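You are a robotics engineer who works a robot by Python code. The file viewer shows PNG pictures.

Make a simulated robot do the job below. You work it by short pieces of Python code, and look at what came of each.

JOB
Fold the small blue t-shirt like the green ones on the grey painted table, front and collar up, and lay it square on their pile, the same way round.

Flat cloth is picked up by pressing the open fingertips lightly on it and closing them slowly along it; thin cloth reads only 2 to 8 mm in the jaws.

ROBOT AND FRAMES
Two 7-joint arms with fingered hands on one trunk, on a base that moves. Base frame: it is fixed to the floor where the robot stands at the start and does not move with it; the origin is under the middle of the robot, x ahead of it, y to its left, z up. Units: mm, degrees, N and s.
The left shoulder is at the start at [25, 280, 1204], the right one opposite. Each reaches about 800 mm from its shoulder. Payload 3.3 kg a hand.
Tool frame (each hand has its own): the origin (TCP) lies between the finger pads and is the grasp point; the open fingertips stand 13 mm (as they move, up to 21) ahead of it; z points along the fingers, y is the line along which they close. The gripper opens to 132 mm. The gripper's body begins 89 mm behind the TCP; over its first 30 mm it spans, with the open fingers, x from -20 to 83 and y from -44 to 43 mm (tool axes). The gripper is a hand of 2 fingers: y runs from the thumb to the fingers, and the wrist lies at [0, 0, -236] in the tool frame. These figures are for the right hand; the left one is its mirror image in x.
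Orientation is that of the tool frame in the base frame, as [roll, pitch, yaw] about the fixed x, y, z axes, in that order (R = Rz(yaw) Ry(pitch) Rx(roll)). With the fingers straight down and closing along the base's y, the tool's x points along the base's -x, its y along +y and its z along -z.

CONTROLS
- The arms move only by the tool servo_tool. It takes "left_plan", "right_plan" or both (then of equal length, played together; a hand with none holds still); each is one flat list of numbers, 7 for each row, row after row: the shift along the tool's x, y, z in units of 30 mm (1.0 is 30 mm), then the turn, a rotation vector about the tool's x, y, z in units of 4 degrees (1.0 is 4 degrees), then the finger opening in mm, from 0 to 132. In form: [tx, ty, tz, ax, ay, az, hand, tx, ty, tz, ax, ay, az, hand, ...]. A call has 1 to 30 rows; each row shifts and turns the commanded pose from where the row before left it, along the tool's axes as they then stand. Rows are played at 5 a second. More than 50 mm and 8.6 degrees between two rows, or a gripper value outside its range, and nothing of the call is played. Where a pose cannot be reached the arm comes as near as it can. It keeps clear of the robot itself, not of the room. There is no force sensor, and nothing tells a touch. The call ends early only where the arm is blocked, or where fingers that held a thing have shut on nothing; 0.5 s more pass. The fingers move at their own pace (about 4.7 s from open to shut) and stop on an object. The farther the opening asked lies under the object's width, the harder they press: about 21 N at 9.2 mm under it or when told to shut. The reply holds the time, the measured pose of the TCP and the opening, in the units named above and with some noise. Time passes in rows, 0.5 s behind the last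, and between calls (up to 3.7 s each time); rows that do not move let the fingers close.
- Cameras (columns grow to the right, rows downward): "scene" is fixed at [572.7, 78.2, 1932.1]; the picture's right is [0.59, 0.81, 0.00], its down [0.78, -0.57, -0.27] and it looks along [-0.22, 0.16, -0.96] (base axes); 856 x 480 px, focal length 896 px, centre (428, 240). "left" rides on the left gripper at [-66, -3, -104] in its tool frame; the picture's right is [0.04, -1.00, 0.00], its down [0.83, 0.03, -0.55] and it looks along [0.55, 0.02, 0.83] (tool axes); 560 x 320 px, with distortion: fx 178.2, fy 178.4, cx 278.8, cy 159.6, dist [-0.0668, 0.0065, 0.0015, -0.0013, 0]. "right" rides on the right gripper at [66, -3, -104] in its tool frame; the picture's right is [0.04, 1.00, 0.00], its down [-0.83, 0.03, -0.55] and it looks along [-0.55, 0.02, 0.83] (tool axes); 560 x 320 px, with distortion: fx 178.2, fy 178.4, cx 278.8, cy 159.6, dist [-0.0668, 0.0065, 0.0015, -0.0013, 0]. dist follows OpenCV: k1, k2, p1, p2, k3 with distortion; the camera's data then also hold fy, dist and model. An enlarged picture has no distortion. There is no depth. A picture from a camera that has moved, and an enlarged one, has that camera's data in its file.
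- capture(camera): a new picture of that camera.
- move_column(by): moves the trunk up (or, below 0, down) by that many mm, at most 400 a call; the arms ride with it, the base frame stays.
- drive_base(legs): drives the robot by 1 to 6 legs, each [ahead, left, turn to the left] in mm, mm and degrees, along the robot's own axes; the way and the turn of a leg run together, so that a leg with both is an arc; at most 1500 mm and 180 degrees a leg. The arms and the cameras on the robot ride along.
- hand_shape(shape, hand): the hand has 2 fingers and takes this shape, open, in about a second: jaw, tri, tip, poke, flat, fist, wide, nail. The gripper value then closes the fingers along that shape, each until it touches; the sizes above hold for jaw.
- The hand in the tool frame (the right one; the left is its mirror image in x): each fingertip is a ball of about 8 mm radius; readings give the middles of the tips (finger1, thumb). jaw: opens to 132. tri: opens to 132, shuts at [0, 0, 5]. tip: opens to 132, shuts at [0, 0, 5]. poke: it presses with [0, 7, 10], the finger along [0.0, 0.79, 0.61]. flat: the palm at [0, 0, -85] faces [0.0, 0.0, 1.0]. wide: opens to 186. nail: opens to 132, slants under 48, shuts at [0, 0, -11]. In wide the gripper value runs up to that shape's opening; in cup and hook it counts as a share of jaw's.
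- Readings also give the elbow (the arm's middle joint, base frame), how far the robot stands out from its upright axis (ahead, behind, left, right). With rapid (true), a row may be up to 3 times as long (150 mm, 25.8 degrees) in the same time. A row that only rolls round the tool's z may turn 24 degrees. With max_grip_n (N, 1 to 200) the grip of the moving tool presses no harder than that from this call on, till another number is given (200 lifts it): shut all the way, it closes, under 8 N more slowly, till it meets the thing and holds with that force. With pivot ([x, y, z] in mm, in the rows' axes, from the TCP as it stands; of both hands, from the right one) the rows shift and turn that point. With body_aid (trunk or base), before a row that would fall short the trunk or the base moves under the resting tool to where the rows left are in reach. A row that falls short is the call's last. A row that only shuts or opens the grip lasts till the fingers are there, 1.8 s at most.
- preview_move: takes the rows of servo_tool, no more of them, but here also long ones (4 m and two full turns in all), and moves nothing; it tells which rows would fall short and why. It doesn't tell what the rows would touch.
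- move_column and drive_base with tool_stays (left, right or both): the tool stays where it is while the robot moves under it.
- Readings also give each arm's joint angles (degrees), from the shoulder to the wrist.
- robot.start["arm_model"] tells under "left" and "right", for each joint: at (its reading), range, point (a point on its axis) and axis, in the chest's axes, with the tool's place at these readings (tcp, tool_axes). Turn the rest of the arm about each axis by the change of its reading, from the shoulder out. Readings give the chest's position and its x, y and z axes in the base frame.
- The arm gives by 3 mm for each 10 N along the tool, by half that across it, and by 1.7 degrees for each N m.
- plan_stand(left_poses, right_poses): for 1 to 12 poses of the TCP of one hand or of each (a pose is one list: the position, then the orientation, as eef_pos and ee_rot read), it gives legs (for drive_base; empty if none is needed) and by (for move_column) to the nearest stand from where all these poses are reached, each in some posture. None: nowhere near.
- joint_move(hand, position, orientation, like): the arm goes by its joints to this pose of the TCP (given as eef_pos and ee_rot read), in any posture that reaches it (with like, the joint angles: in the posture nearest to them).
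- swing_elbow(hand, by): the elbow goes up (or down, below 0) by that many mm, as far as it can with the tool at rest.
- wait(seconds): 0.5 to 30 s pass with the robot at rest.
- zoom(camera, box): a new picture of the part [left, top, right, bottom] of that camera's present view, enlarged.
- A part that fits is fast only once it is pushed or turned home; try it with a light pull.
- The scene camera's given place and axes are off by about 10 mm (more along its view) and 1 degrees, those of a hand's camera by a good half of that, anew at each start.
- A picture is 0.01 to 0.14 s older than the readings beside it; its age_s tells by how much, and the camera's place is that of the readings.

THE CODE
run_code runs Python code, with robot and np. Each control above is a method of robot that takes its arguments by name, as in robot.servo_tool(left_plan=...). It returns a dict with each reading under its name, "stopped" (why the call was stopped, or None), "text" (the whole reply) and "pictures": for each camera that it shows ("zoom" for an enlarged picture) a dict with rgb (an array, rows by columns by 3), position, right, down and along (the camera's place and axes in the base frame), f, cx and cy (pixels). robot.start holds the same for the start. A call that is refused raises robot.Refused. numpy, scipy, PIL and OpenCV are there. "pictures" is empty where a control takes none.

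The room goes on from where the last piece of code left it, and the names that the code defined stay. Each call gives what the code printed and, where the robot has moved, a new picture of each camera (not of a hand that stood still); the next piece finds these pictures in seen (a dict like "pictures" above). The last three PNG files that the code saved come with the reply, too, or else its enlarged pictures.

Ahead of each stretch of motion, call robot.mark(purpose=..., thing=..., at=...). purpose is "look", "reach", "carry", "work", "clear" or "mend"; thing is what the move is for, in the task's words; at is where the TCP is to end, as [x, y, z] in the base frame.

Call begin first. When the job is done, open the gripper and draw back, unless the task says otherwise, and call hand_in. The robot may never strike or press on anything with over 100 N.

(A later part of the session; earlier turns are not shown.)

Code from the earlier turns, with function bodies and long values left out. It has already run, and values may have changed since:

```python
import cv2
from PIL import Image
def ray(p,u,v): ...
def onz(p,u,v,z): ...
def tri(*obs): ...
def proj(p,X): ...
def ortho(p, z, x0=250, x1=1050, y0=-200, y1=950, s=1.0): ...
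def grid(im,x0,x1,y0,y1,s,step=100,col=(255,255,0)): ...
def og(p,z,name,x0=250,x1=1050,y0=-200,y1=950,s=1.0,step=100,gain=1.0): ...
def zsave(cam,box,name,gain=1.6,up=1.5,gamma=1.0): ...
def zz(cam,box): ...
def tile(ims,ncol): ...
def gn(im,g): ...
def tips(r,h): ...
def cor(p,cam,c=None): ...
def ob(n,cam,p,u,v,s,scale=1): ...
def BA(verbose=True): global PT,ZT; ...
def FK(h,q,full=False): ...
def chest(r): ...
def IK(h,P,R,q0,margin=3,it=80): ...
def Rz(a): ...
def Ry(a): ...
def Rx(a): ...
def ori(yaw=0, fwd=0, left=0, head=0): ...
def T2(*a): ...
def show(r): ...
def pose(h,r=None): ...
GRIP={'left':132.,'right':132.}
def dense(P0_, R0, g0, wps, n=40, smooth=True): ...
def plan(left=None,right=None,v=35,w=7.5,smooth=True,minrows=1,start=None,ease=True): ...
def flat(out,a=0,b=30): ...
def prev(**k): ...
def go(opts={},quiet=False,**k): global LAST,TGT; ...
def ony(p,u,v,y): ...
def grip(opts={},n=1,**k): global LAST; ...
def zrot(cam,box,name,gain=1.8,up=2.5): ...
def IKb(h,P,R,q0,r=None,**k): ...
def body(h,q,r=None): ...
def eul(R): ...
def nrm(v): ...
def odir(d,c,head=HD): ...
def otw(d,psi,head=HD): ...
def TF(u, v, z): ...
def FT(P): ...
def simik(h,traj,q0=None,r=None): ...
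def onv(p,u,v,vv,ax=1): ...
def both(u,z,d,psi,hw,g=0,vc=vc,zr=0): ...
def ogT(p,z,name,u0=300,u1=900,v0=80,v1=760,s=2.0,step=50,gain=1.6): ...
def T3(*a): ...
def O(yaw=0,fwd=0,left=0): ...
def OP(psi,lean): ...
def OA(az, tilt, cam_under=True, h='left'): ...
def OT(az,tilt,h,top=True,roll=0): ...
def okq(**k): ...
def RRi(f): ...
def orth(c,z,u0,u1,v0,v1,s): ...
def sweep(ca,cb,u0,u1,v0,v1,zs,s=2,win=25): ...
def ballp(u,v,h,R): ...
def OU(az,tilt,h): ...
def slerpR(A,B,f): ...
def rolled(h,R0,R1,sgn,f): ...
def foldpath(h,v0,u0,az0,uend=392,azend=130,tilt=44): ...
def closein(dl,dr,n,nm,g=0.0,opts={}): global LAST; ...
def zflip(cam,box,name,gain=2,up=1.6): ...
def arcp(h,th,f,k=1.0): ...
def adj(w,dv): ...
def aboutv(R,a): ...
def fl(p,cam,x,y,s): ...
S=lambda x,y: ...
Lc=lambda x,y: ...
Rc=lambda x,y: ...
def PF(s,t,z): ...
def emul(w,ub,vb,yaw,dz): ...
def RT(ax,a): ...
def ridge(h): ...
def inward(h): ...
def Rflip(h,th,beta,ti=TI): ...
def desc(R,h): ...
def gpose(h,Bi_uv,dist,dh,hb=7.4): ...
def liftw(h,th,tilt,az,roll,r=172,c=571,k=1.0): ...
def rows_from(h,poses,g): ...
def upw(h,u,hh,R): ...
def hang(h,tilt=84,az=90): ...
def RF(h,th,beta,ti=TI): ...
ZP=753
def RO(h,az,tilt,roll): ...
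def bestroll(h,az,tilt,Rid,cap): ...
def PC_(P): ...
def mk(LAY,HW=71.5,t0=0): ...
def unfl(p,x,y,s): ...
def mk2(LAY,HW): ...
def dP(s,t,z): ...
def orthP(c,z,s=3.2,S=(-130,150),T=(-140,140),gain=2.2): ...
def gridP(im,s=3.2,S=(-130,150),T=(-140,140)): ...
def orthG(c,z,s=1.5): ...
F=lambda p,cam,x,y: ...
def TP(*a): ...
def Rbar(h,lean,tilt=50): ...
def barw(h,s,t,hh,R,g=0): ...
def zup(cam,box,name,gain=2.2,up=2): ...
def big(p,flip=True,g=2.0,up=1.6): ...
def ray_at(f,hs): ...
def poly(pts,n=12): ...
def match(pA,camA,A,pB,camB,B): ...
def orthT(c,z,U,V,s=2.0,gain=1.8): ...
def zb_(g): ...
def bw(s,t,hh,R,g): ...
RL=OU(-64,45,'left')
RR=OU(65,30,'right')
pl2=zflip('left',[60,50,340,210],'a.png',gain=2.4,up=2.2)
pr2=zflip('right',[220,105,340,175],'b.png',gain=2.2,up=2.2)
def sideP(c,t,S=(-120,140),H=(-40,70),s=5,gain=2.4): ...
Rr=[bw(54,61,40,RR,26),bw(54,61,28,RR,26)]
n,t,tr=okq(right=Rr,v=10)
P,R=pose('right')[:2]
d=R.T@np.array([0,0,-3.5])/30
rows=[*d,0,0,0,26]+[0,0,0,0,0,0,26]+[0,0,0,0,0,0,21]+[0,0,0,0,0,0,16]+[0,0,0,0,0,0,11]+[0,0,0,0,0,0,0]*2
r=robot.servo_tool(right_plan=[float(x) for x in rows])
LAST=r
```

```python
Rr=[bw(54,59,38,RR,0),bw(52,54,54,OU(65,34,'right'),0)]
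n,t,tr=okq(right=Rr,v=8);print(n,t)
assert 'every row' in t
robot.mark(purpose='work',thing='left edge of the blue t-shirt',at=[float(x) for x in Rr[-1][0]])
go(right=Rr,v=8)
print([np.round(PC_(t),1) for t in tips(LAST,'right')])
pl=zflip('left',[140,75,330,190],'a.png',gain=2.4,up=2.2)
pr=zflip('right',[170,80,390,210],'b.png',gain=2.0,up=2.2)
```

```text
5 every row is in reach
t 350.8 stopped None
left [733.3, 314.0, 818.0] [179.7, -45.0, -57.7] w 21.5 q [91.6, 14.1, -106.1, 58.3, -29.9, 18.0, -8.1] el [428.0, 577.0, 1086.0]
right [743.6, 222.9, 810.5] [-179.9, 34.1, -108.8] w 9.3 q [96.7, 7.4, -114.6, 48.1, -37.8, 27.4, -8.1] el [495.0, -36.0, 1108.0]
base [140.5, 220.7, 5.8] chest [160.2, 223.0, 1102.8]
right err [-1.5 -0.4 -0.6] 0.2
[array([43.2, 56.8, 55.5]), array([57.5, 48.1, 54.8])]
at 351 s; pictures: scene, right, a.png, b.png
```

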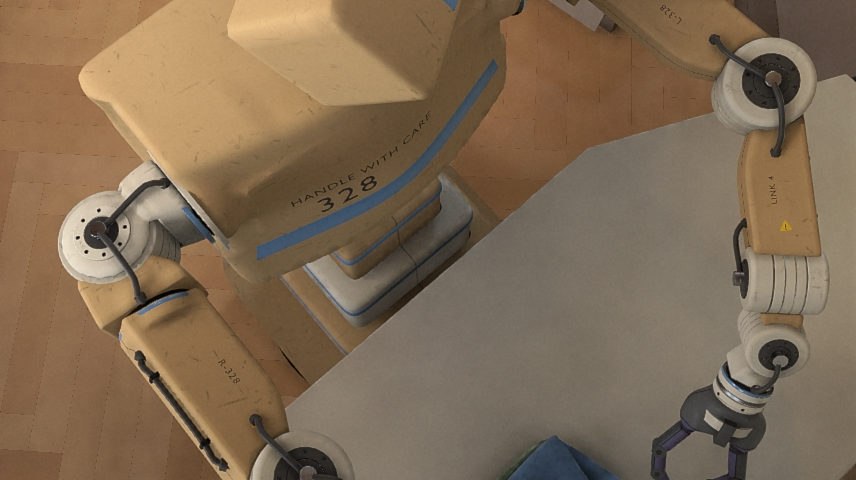

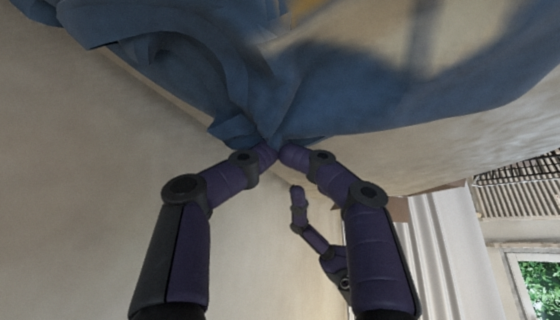

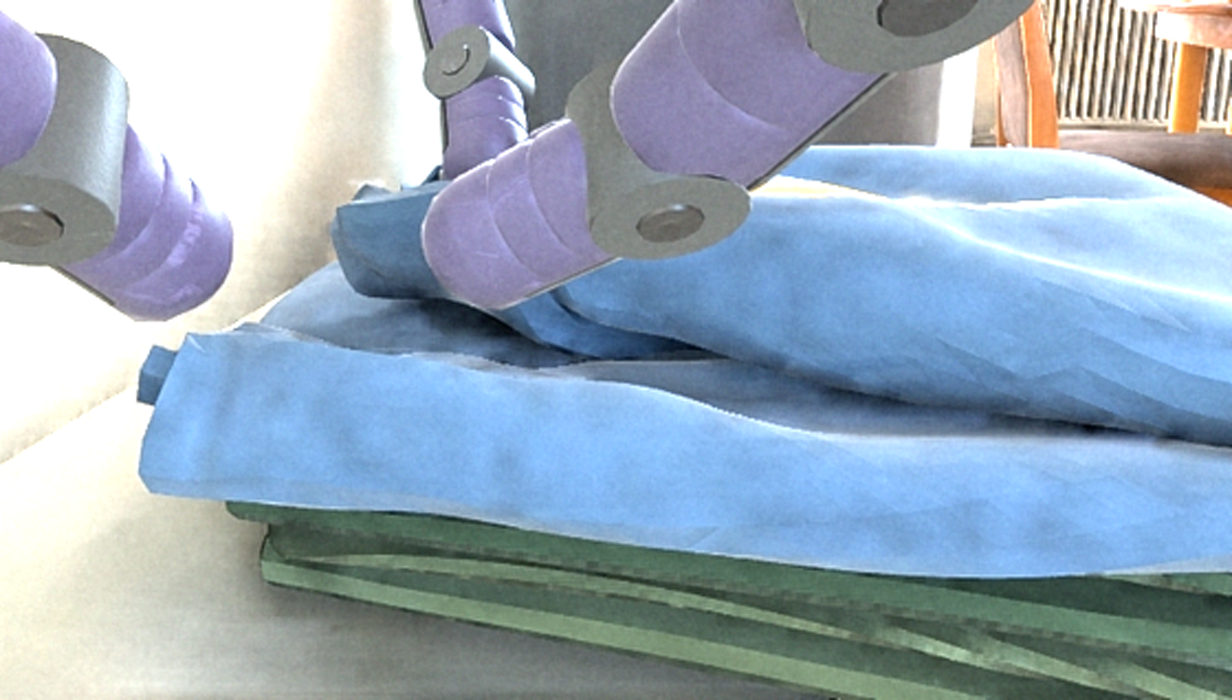

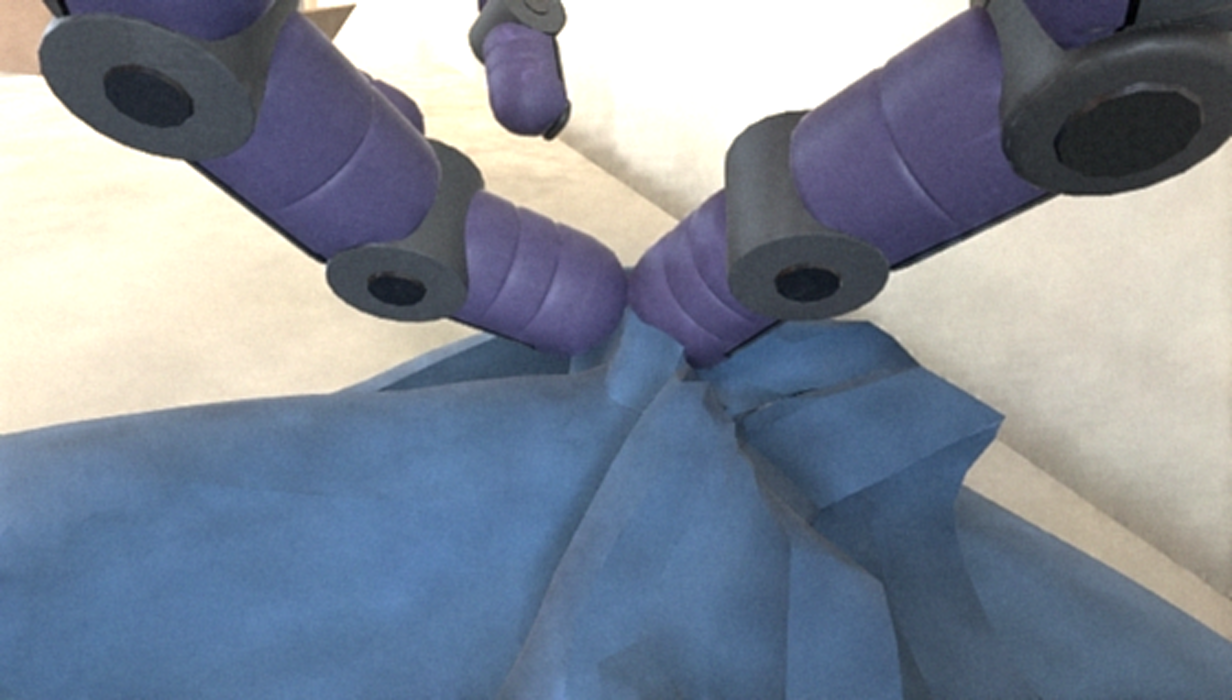

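```python
RR2=OU(65,40,'right')
Rr=[bw(50,44,76,RR2,0)]
L=[bw(62,126,36,RL,22)]
n,t,tr=okq(left=L,right=Rr,v=8);print(n,t)
assert 'every row' in t
robot.mark(purpose='work',thing='left side flap of the blue t-shirt',at=[float(x) for x in L[-1][0]])
go(left=L,right=Rr,v=8)
for h in ('left','right'): print(h,[np.round(PC_(t),1) for t in tips(LAST,h)])
pl=zflip('left',[120,95,360,240],'a.png',gain=2.4,up=2.2)
pr=zflip('right',[130,10,430,190],'b.png',gain=2.0,up=2.2)
```

```text
5 every row is in reach
t 352.6 stopped None
left [740.1, 300.8, 792.5] [179.7, -45.0, -57.7] w 21.5 q [88.2, 9.3, -107.2, 50.7, -27.9, 19.7, -9.6] el [431.0, 554.0, 1068.0]
right [745.4, 212.9, 833.2] [179.7, 39.9, -109.1] w 9.3 q [97.0, 15.3, -110.1, 56.7, -35.0, 24.6, -8.8] el [495.0, -75.0, 1111.0]
base [140.5, 220.7, 5.8] chest [160.2, 222.6, 1102.8]
left err [ 0.5 -0.7 -0. ] 0.2
right err [0.4 0.2 0.4] 0.3
left [array([ 44.5, 119. ,  36.3]), array([ 79.9, 131.8,  35.5])]
right [array([43.2, 46.8, 78.4]), array([57.3, 38.2, 77.6])]
at 353 s; pictures: scene, right, left, a.png, b.png
```

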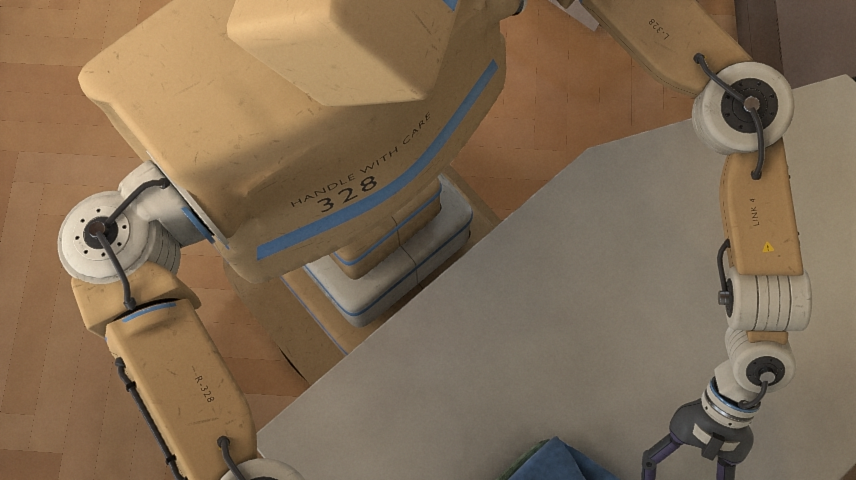

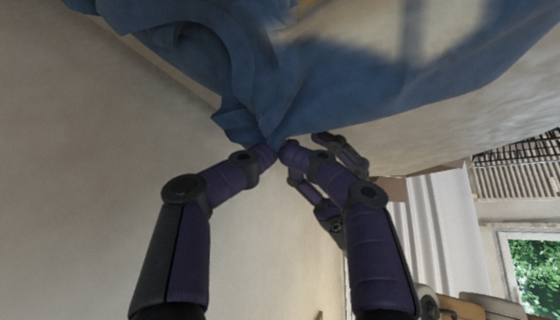

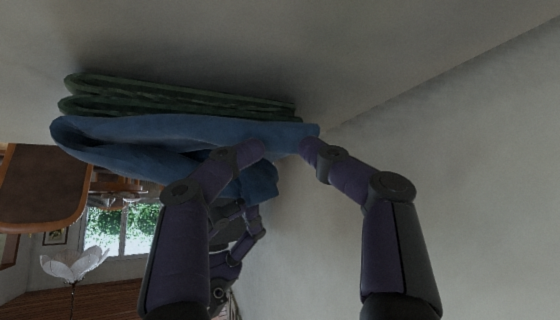

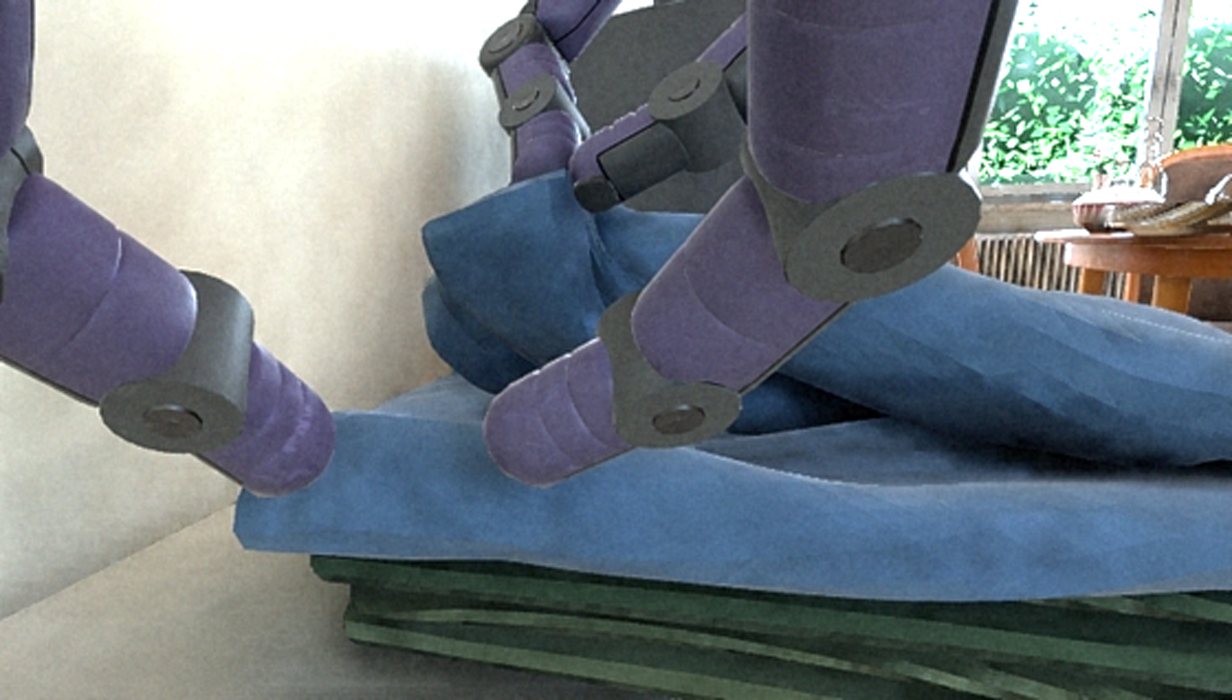

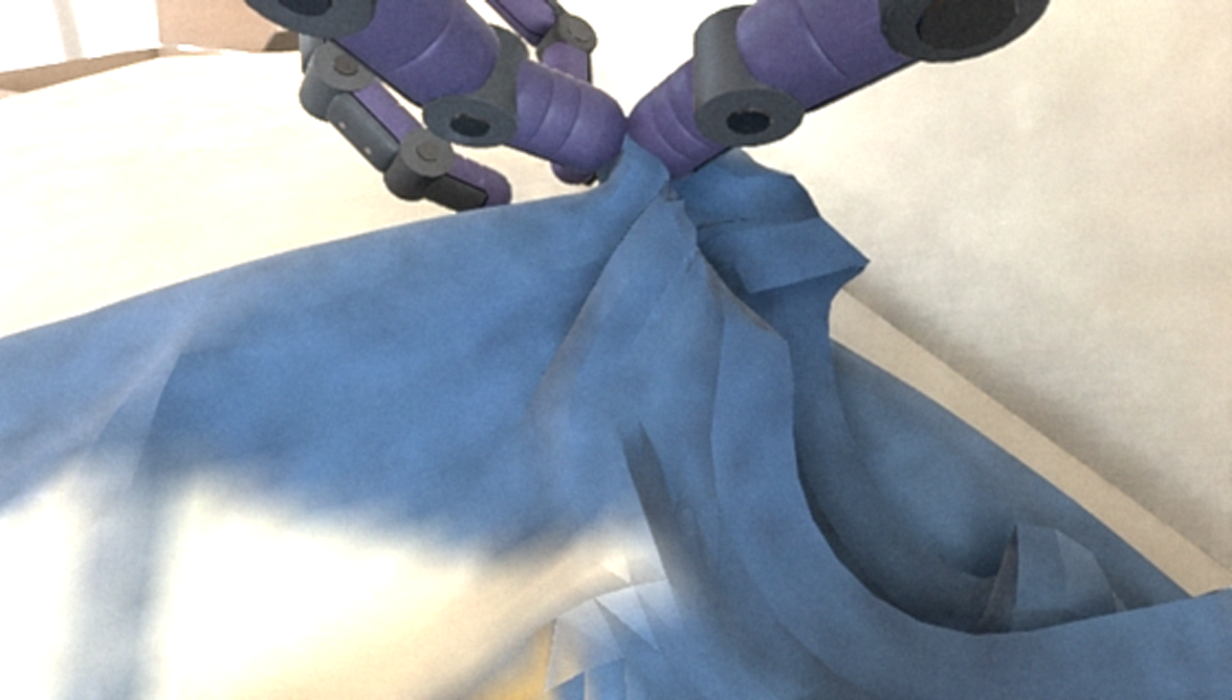

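```python
L=[bw(60,114,28,RL,22),bw(61,98,25,RL,22),bw(63,80,22.5,RL,22)]
n,t,tr=okq(left=L,v=8);print(n,t)
assert 'every row' in t
robot.mark(purpose='work',thing='left side flap of the blue t-shirt',at=[float(x) for x in bw(66,60,21,RL,22)[0]])
go(left=L,v=8)
for h in ('left',): print(h,[np.round(PC_(t),1) for t in tips(LAST,h)])
pl=zflip('left',[150,95,380,230],'a.png',gain=2.4,up=2.2)
Image.fromarray(gn(zz('scene',[480,400,680,480])['rgb'],1.8)).resize((1400,800)).save('b.png')
```

```text
8 every row is in reach
t 355.7 stopped None
left [748.9, 256.9, 779.6] [-179.6, -45.2, -58.3] w 21.5 q [85.5, -1.0, -108.6, 37.9, -26.8, 22.0, -9.5] el [433.0, 501.0, 1054.0]
right [745.5, 212.5, 833.0] [179.7, 39.9, -109.1] w 9.3 q [97.0, 15.3, -110.1, 56.6, -35.0, 24.7, -8.8] el [495.0, -75.0, 1111.0]
base [140.5, 220.7, 5.8] chest [160.2, 222.4, 1102.8]
left err [-0.9  0.3  0.6] 0.3
left [array([44.3, 74.2, 23.3]), array([79.8, 87.1, 22.8])]
at 356 s; pictures: scene, left, a.png, b.png
```

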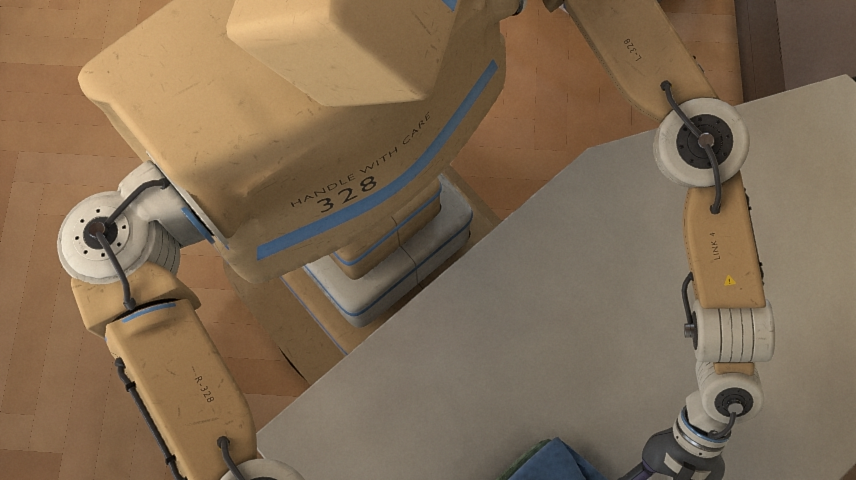

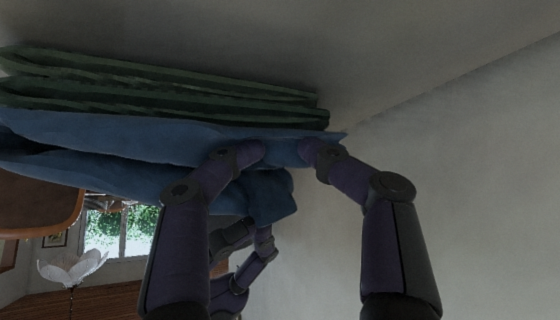

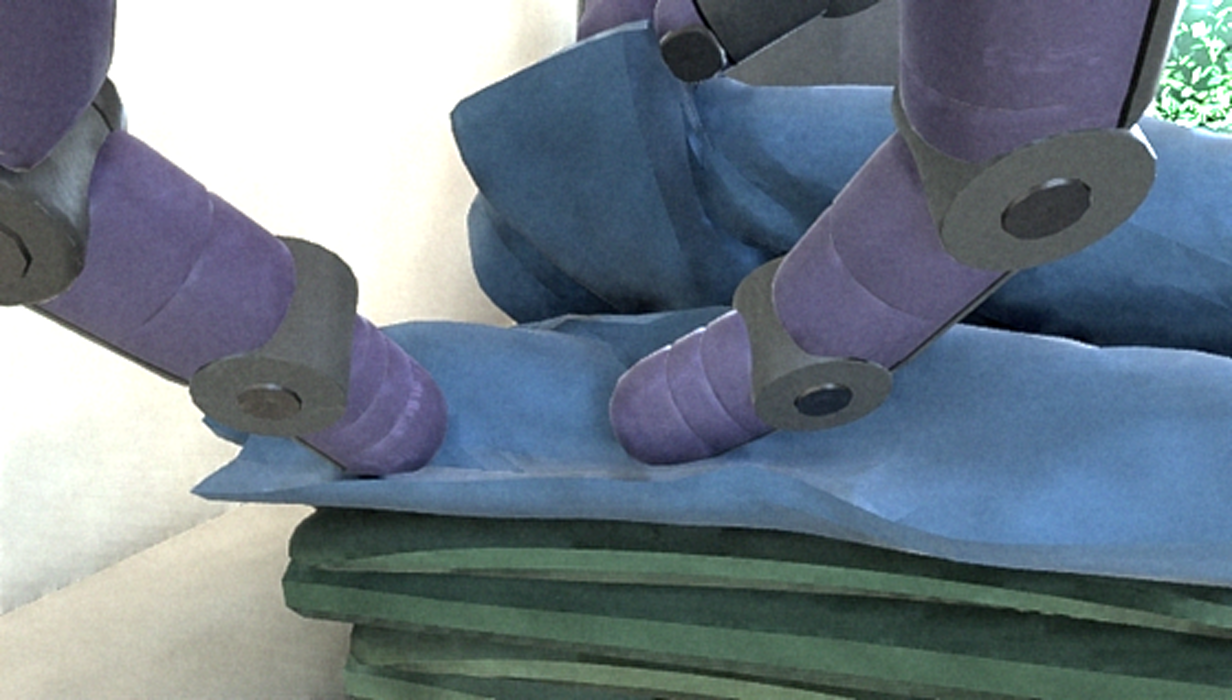

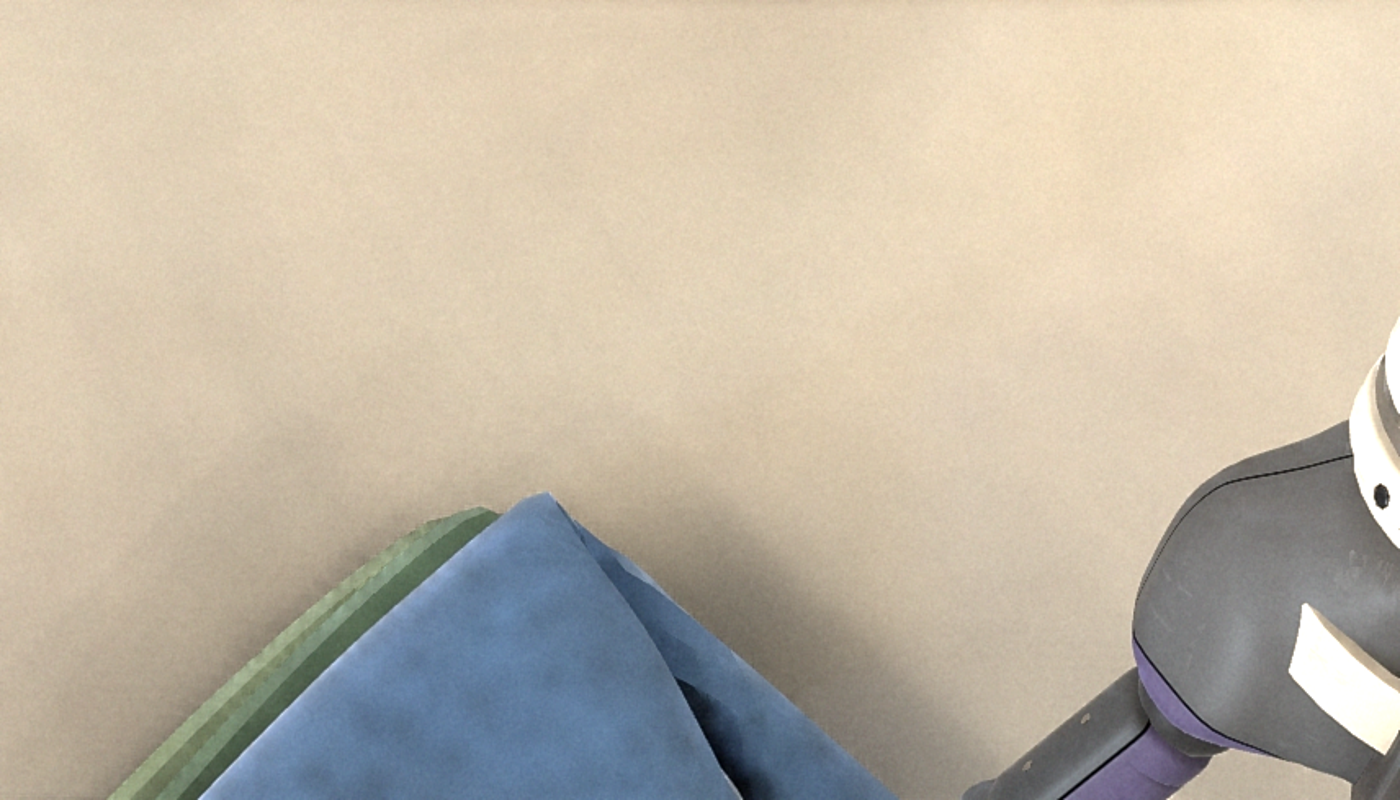

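```python
def at_h(p,cam,x,y,hs):
    f=F(p,cam,x,y);c=cor(p,cam);s=f[4]
    o,d=ray(c,f[2]/s,f[3]/s)
    return [np.round(PC_(o+d*(ZP+h_-o[2])/d[2])).tolist() for h_ in hs]
def at_t(p,cam,x,y,ts):
    f=F(p,cam,x,y);c=cor(p,cam);s=f[4]
    o,d=ray(c,f[2]/s,f[3]/s);o_=PC_(o);d_=PC_(o+d)-o_
    return [np.round(o_+d_*(t_-o_[1])/d_[1]).tolist() for t_ in ts]
print(PC_(pl['position']))
for nm,xy in dict(ballnear=(665,410),ballfar=(392,420),corner=(195,492),foldlow=(620,520),foldtop=(620,480),fold2=(1000,560),green_top=(620,548),green_end=(285,580),crest=(500,325)).items():
    print(nm,at_t(pl,'left',*xy,(60,75,88,95,105)))
```

```text
[ 20.77506286 198.02044532  52.8       ]
ballnear [[48.0, 60.0, 26.0], [45.0, 75.0, 29.0], [42.0, 88.0, 32.0], [41.0, 95.0, 33.0], [39.0, 105.0, 35.0]]
ballfar [[88.0, 60.0, 21.0], [80.0, 75.0, 24.0], [74.0, 88.0, 27.0], [70.0, 95.0, 29.0], [65.0, 105.0, 31.0]]
corner [[131.0, 60.0, -0.0], [119.0, 75.0, 6.0], [108.0, 88.0, 11.0], [102.0, 95.0, 14.0], [94.0, 105.0, 17.0]]
foldlow [[52.0, 60.0, 9.0], [48.0, 75.0, 14.0], [45.0, 88.0, 18.0], [44.0, 95.0, 20.0], [42.0, 105.0, 23.0]]
foldtop [[52.0, 60.0, 9.0], [48.0, 75.0, 14.0], [45.0, 88.0, 18.0], [44.0, 95.0, 20.0], [42.0, 105.0, 23.0]]
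fold2 [[-5.0, 60.0, 12.0], [-2.0, 75.0, 16.0], [0.0, 88.0, 20.0], [2.0, 95.0, 22.0], [4.0, 105.0, 25.0]]
green_top [[52.0, 60.0, -6.0], [48.0, 75.0, 1.0], [45.0, 88.0, 7.0], [44.0, 95.0, 10.0], [42.0, 105.0, 14.0]]
green_end [[115.0, 60.0, -19.0], [104.0, 75.0, -11.0], [95.0, 88.0, -4.0], [90.0, 95.0, -0.0], [83.0, 105.0, 5.0]]
crest [[79.0, 60.0, 38.0], [73.0, 75.0, 40.0], [67.0, 88.0, 41.0], [64.0, 95.0, 42.0], [60.0, 105.0, 43.0]]
at 356 s; pictures: none, as the robot has not moved
```

```python
print(pl['rgb'].shape,pl['f'],pl['cx'],pl['cy'])
def projF(p,cam,P,s=2.2):
    c=cor(p,cam);d=np.array(P)-c['position'];Z=d@c['along']
    u=d@c['right']/Z*c['f']+c['cx'];v=d@c['down']/Z*c['f']+c['cy'];H_,W_=p['rgb'].shape[:2]
    return np.array([round(W_*s)-1-u*s,round(H_*s)-1-v*s])
def over(p,cam,name,lines,gain=2.4):
    im=np.ascontiguousarray(cv2.resize(gn(p['rgb'],gain),None,fx=2.2,fy=2.2,interpolation=cv2.INTER_CUBIC)[::-1,::-1])
    for lab,pts,col in lines:
        q=np.array([projF(p,cam,PF(a,b,ZP+c_)) for a,b,c_ in pts]).round().astype(np.int32)
        cv2.polylines(im,[q],False,col,1)
        for z_ in q: cv2.circle(im,tuple(int(k) for k in z_),3,col,-1)
        cv2.putText(im,lab,(int(np.clip(q[0][0],5,1100)),int(q[0][1])-4),0,.5,col,1)
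    Image.fromarray(im).save(name)
print([projF(pl,'left',t_).round() for t_ in tips(LAST,'left')])
for y_ in (410,480,520,548): print(y_,at_t(pl,'left',620,y_,(75,88,100)))
ss=(120,100,80,60,40,20,0,-20)
over(pl,'left','a.png',[('t88 h5',[(a,88,5) for a in ss],(255,0,0)),('t88 h15',[(a,88,15) for a in ss],(255,255,0)),('tips',[tuple(PC_(t_)) for t_ in tips(LAST,'left')],(0,255,0))])
```

```text
(318, 560, 3) 402.5 313.4 152.7
[array([669., 404.]), array([398., 417.])]
410 [[45.0, 75.0, 29.0], [42.0, 88.0, 32.0], [40.0, 100.0, 34.0]]
480 [[48.0, 75.0, 14.0], [45.0, 88.0, 18.0], [43.0, 100.0, 22.0]]
520 [[48.0, 75.0, 14.0], [45.0, 88.0, 18.0], [43.0, 100.0, 22.0]]
548 [[48.0, 75.0, 1.0], [45.0, 88.0, 7.0], [43.0, 100.0, 12.0]]
at 356 s; pictures: a.png
```

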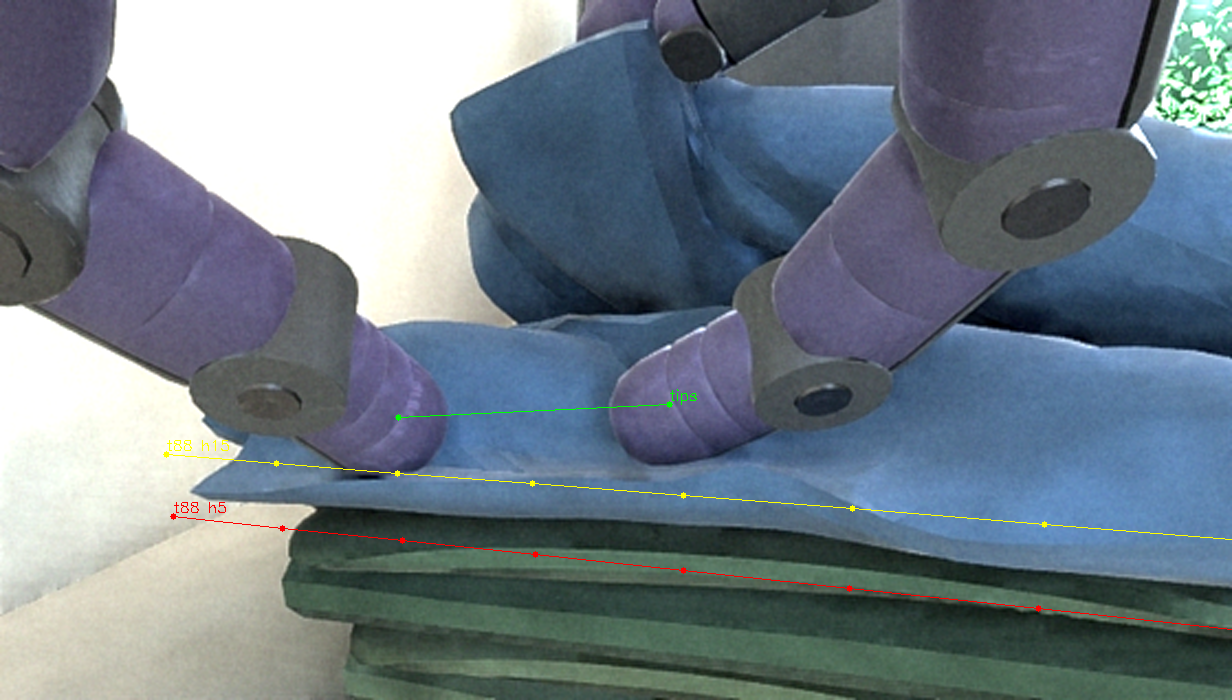

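```python
L=[bw(65,63,22.5,RL,22)]
n,t,tr=okq(left=L,v=6);print(n,t)
assert 'every row' in t
go(left=L,v=6)
for h in ('left',): print(h,[np.round(PC_(t),1) for t in tips(LAST,h)])
pl=zflip('left',[130,85,390,235],'a.png',gain=2.4,up=2.2)
over(pl,'left','a.png',[('t88 h5',[(a,88,5) for a in ss],(255,0,0)),('t88 h15',[(a,88,15) for a in ss],(255,255,0)),('tips',[tuple(PC_(t_)) for t_ in tips(LAST,'left')],(0,255,0))])
pl3=zflip('left',[0,20,400,260],'b.png',gain=2.4,up=2.2)
Image.fromarray(gn(zz('scene',[480,400,680,480])['rgb'],1.8)).resize((1400,800)).save('c.png')
```

```text
4 every row is in reach
t 357.6 stopped None
left [755.2, 240.5, 778.2] [-179.9, -45.2, -58.3] w 23.2 q [84.2, -8.1, -111.6, 26.1, -26.0, 27.8, -8.7] el [430.0, 465.0, 1047.0]
right [745.6, 212.4, 833.0] [179.7, 39.9, -109.1] w 9.3 q [97.0, 15.2, -110.1, 56.5, -35.0, 24.7, -8.8] el [495.0, -75.0, 1111.0]
base [140.5, 220.7, 5.8] chest [160.2, 222.3, 1102.8]
left err [ 0.1  0.1 -0.8] 0.3
left [array([47.2, 56.9, 21.9]), array([82.7, 69.7, 21.3])]
at 358 s; pictures: scene, left, a.png, b.png, c.png
```

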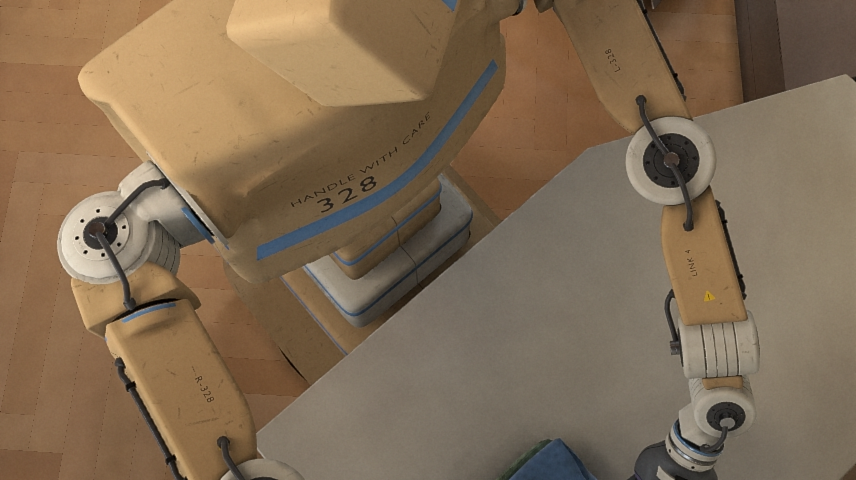

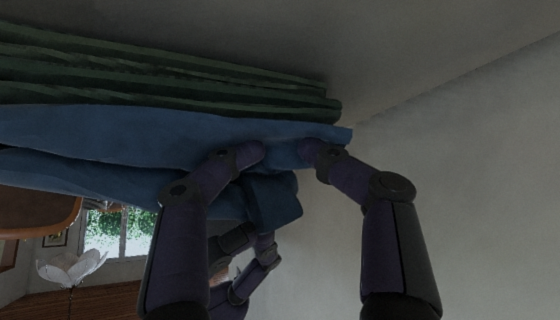

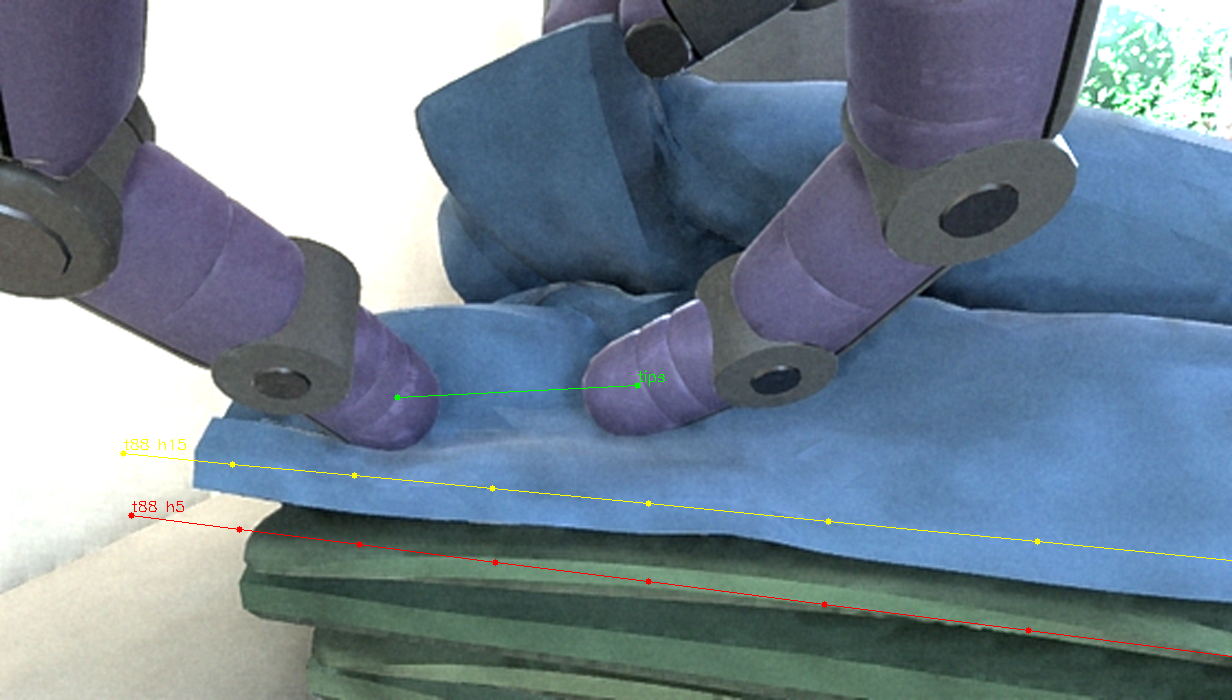

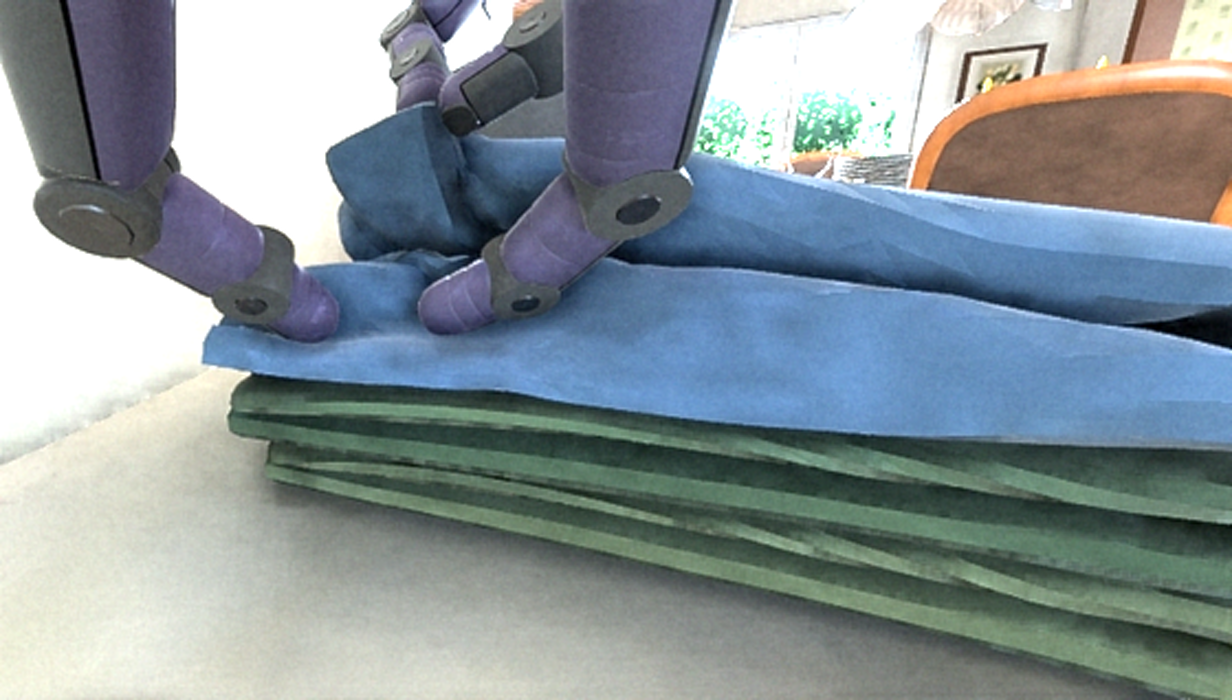

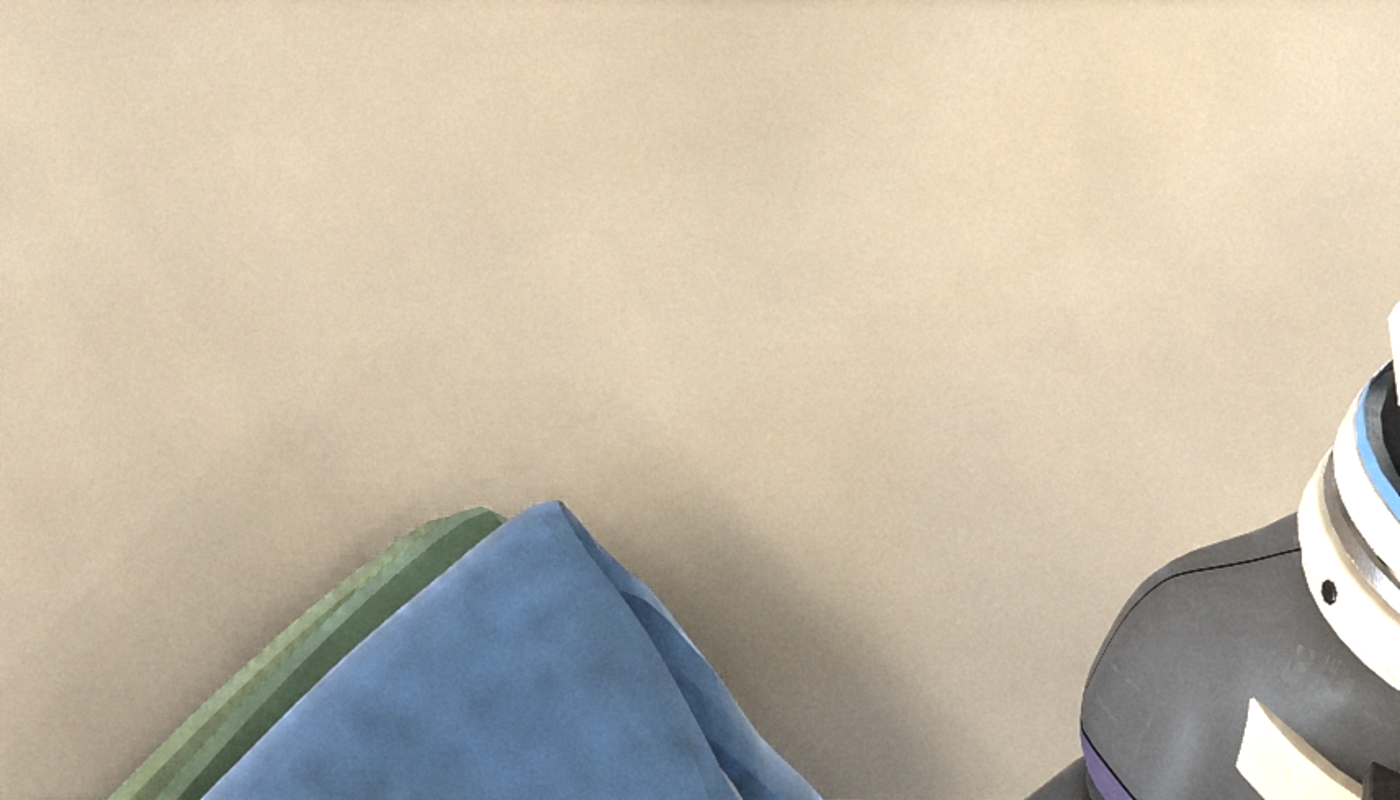

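```python
def fingerpts(P,R,g):
    y0=8+g/2;out=[]
    for sg in(1,-1):
        k=np.array([[0,y0,5],[0,y0+19,-8],[0,min(y0+36,62),-35],[0,41,-85],[0,0,-100]],float)*[1,sg,1]
        out+= [P+R@(k[i]+(k[i+1]-k[i])*f) for i in range(4) for f in np.linspace(0,1,6)]
    return np.array(out)
def gap(tr,gl=22,gr=0):
    o=[]
    for i in range(len(tr['left'][0])):
        A=fingerpts(tr['left'][0][i],tr['left'][1][i],gl);B=fingerpts(tr['right'][0][i],tr['right'][1][i],gr)
        o.append(round(float(np.min(np.linalg.norm(A[:,None]-B[None],axis=2)))))
    return o
Pl,Rl=pose('left')[:2]
Rr=[bw(53,60,73,RR2,0),bw(55,70,58,OU(65,37,'right'),0)]
n,t,tr=okq(left=[(Pl,Rl,22),(Pl,Rl,22)],right=Rr,v=8);print(n,t,gap(tr))
assert 'every row' in t and min(gap(tr))>=26
robot.mark(purpose='work',thing='left edge of the blue t-shirt',at=[float(x) for x in Rr[-1][0]])
go(right=Rr,v=8)
pl=zflip('left',[130,95,390,245],'a.png',gain=2.4,up=2.2)
pr=zflip('right',[100,0,450,200],'b.png',gain=2.0,up=2.2)
```

```text
6 every row is in reach [45, 43, 39, 34, 30, 25, 23]
Traceback (most recent call last):
  File "code193", line 16, in <module>
    assert 'every row' in t and min(gap(tr))>=26
           ^^^^^^^^^^^^^^^^^^^^^^^^^^^^^^^^^^^^^
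AssertionError
at 358 s; pictures: scene
```

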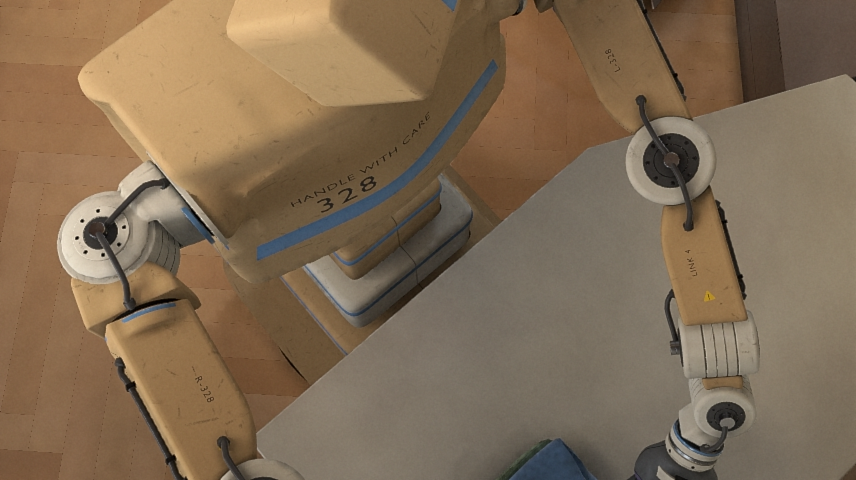

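```python
Rr=[bw(53,56,74,RR2,0),bw(55,63,62,OU(65,37,'right'),0)]
n,t,tr=okq(left=[(Pl,Rl,22),(Pl,Rl,22)],right=Rr,v=8);print(n,t,gap(tr))
assert 'every row' in t and min(gap(tr))>=26
robot.mark(purpose='work',thing='left edge of the blue t-shirt',at=[float(x) for x in Rr[-1][0]])
go(right=Rr,v=8)
pl=zflip('left',[130,95,390,245],'a.png',gain=2.4,up=2.2)
pr=zflip('right',[100,0,450,200],'b.png',gain=2.0,up=2.2)
```

```text
5 every row is in reach [45, 43, 39, 35, 31, 29]
t 359.1 stopped None
left [755.3, 241.1, 778.2] [-179.8, -45.1, -58.3] w 21.5 q [84.2, -8.1, -111.6, 26.1, -26.1, 27.8, -8.7] el [430.0, 465.0, 1047.0]
right [746.5, 233.3, 819.3] [-179.9, 36.8, -109.2] w 9.3 q [96.3, 8.1, -112.2, 49.1, -36.6, 26.0, -8.0] el [495.0, -39.0, 1107.0]
base [140.5, 220.7, 5.8] chest [160.2, 222.5, 1102.8]
right err [0.3 0.8 0.3] 0.3
at 359 s; pictures: scene, right, a.png, b.png
```

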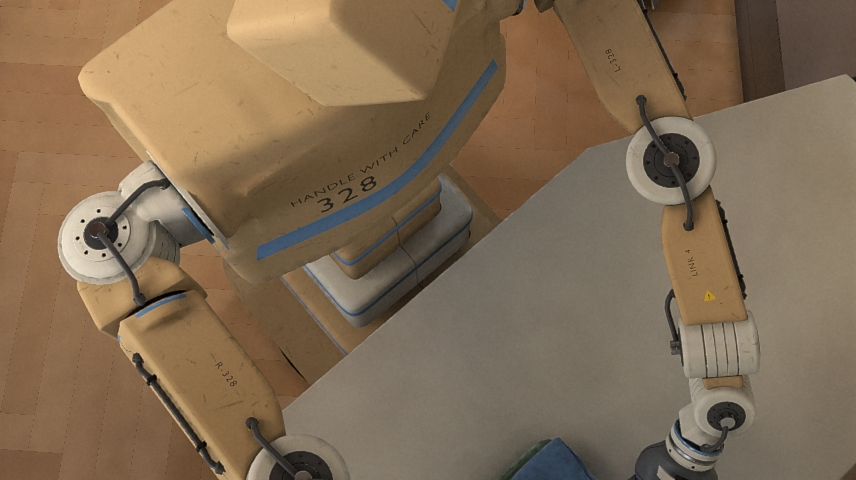

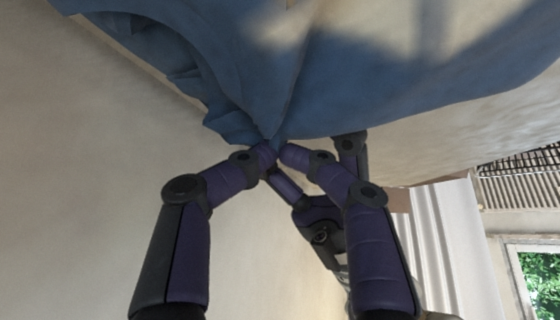

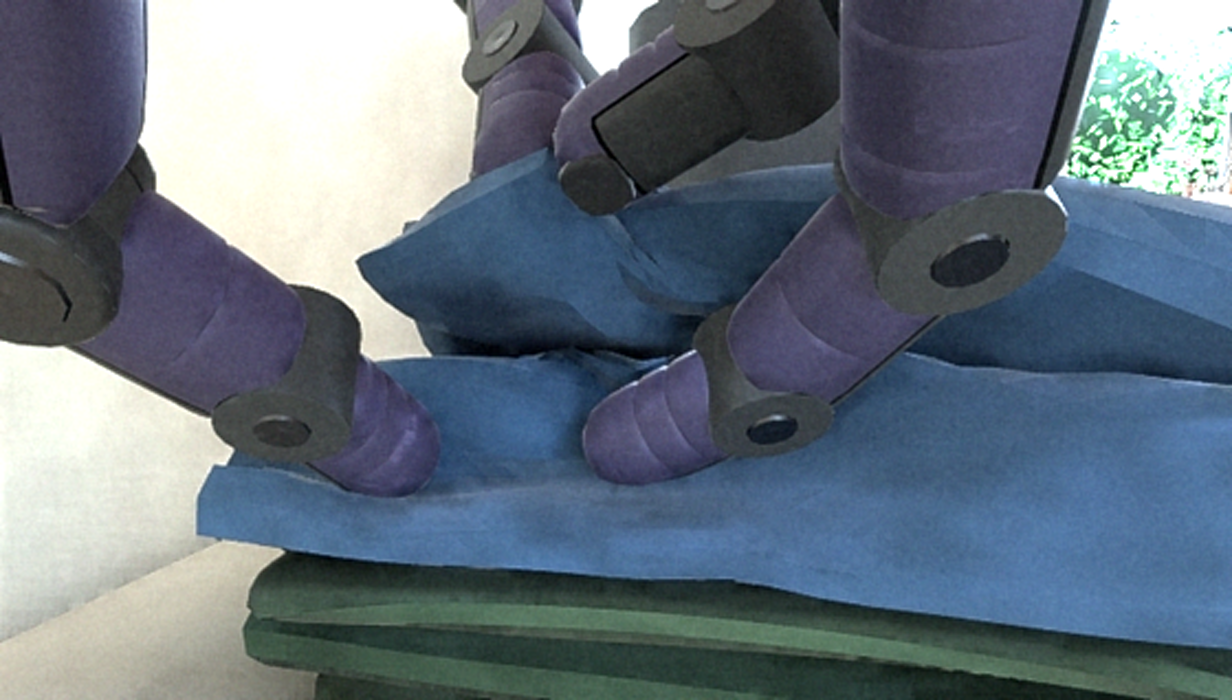

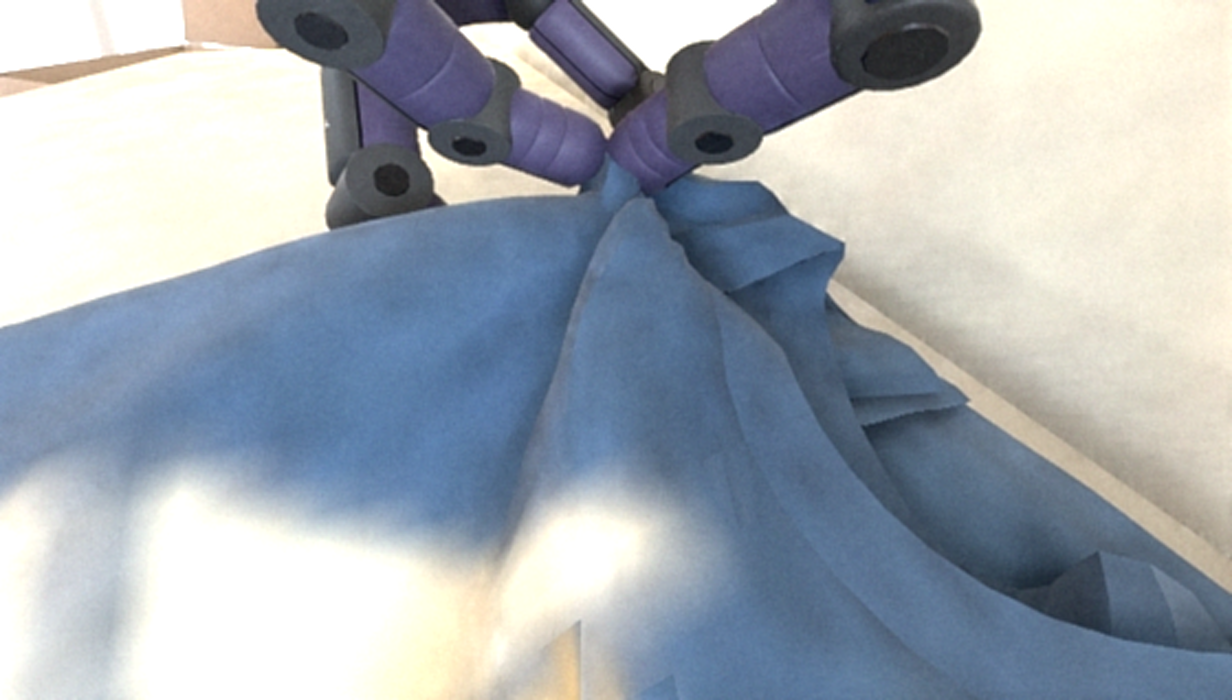

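```python
RRa=OU(65,37,'right')
L=[bw(65,69,29,RL,22),bw(63,92,36,RL,22),bw(61,120,46,RL,22),bw(58,140,56,RL,22)]
Rr=[bw(55,63,64,RRa,0),bw(55,66,61,RRa,0),bw(56,72,52,OU(65,34,'right'),0),bw(56,73,40,OU(65,32,'right'),0)]
n,t,tr=okq(left=L,right=Rr,v=10);print(n,t,gap(tr))
assert 'every row' in t and min(gap(tr))>=26
robot.mark(purpose='work',thing='left edge of the blue t-shirt',at=[float(x) for x in Rr[-1][0]])
go(left=L,right=Rr,v=10)
pl=zflip('left',[60,50,340,210],'a.png',gain=2.4,up=2.2)
pr=zflip('right',[100,0,450,200],'b.png',gain=2.0,up=2.2)
Image.fromarray(gn(zz('scene',[480,400,680,480])['rgb'],1.8)).resize((1400,800)).save('c.png')
```

```text
10 every row is in reach [29, 29, 28, 28, 29, 30, 32, 36, 42, 50, 54]
t 362.2 stopped None
left [732.8, 313.4, 812.7] [179.8, -44.9, -58.0] w 21.5 q [90.1, 13.8, -103.8, 57.2, -31.7, 17.4, -10.6] el [427.0, 576.0, 1080.0]
right [745.9, 243.0, 797.9] [179.9, 32.3, -108.9] w 9.3 q [94.6, -0.7, -118.0, 36.6, -38.2, 32.3, -8.1] el [490.0, 4.0, 1096.0]
base [140.5, 220.7, 5.8] chest [160.2, 223.1, 1102.8]
left err [-0.1 -1.   0.2] 0.2
right err [0.6 0.1 0.7] 0.3
at 363 s; pictures: scene, right, left, a.png, b.png, c.png
```

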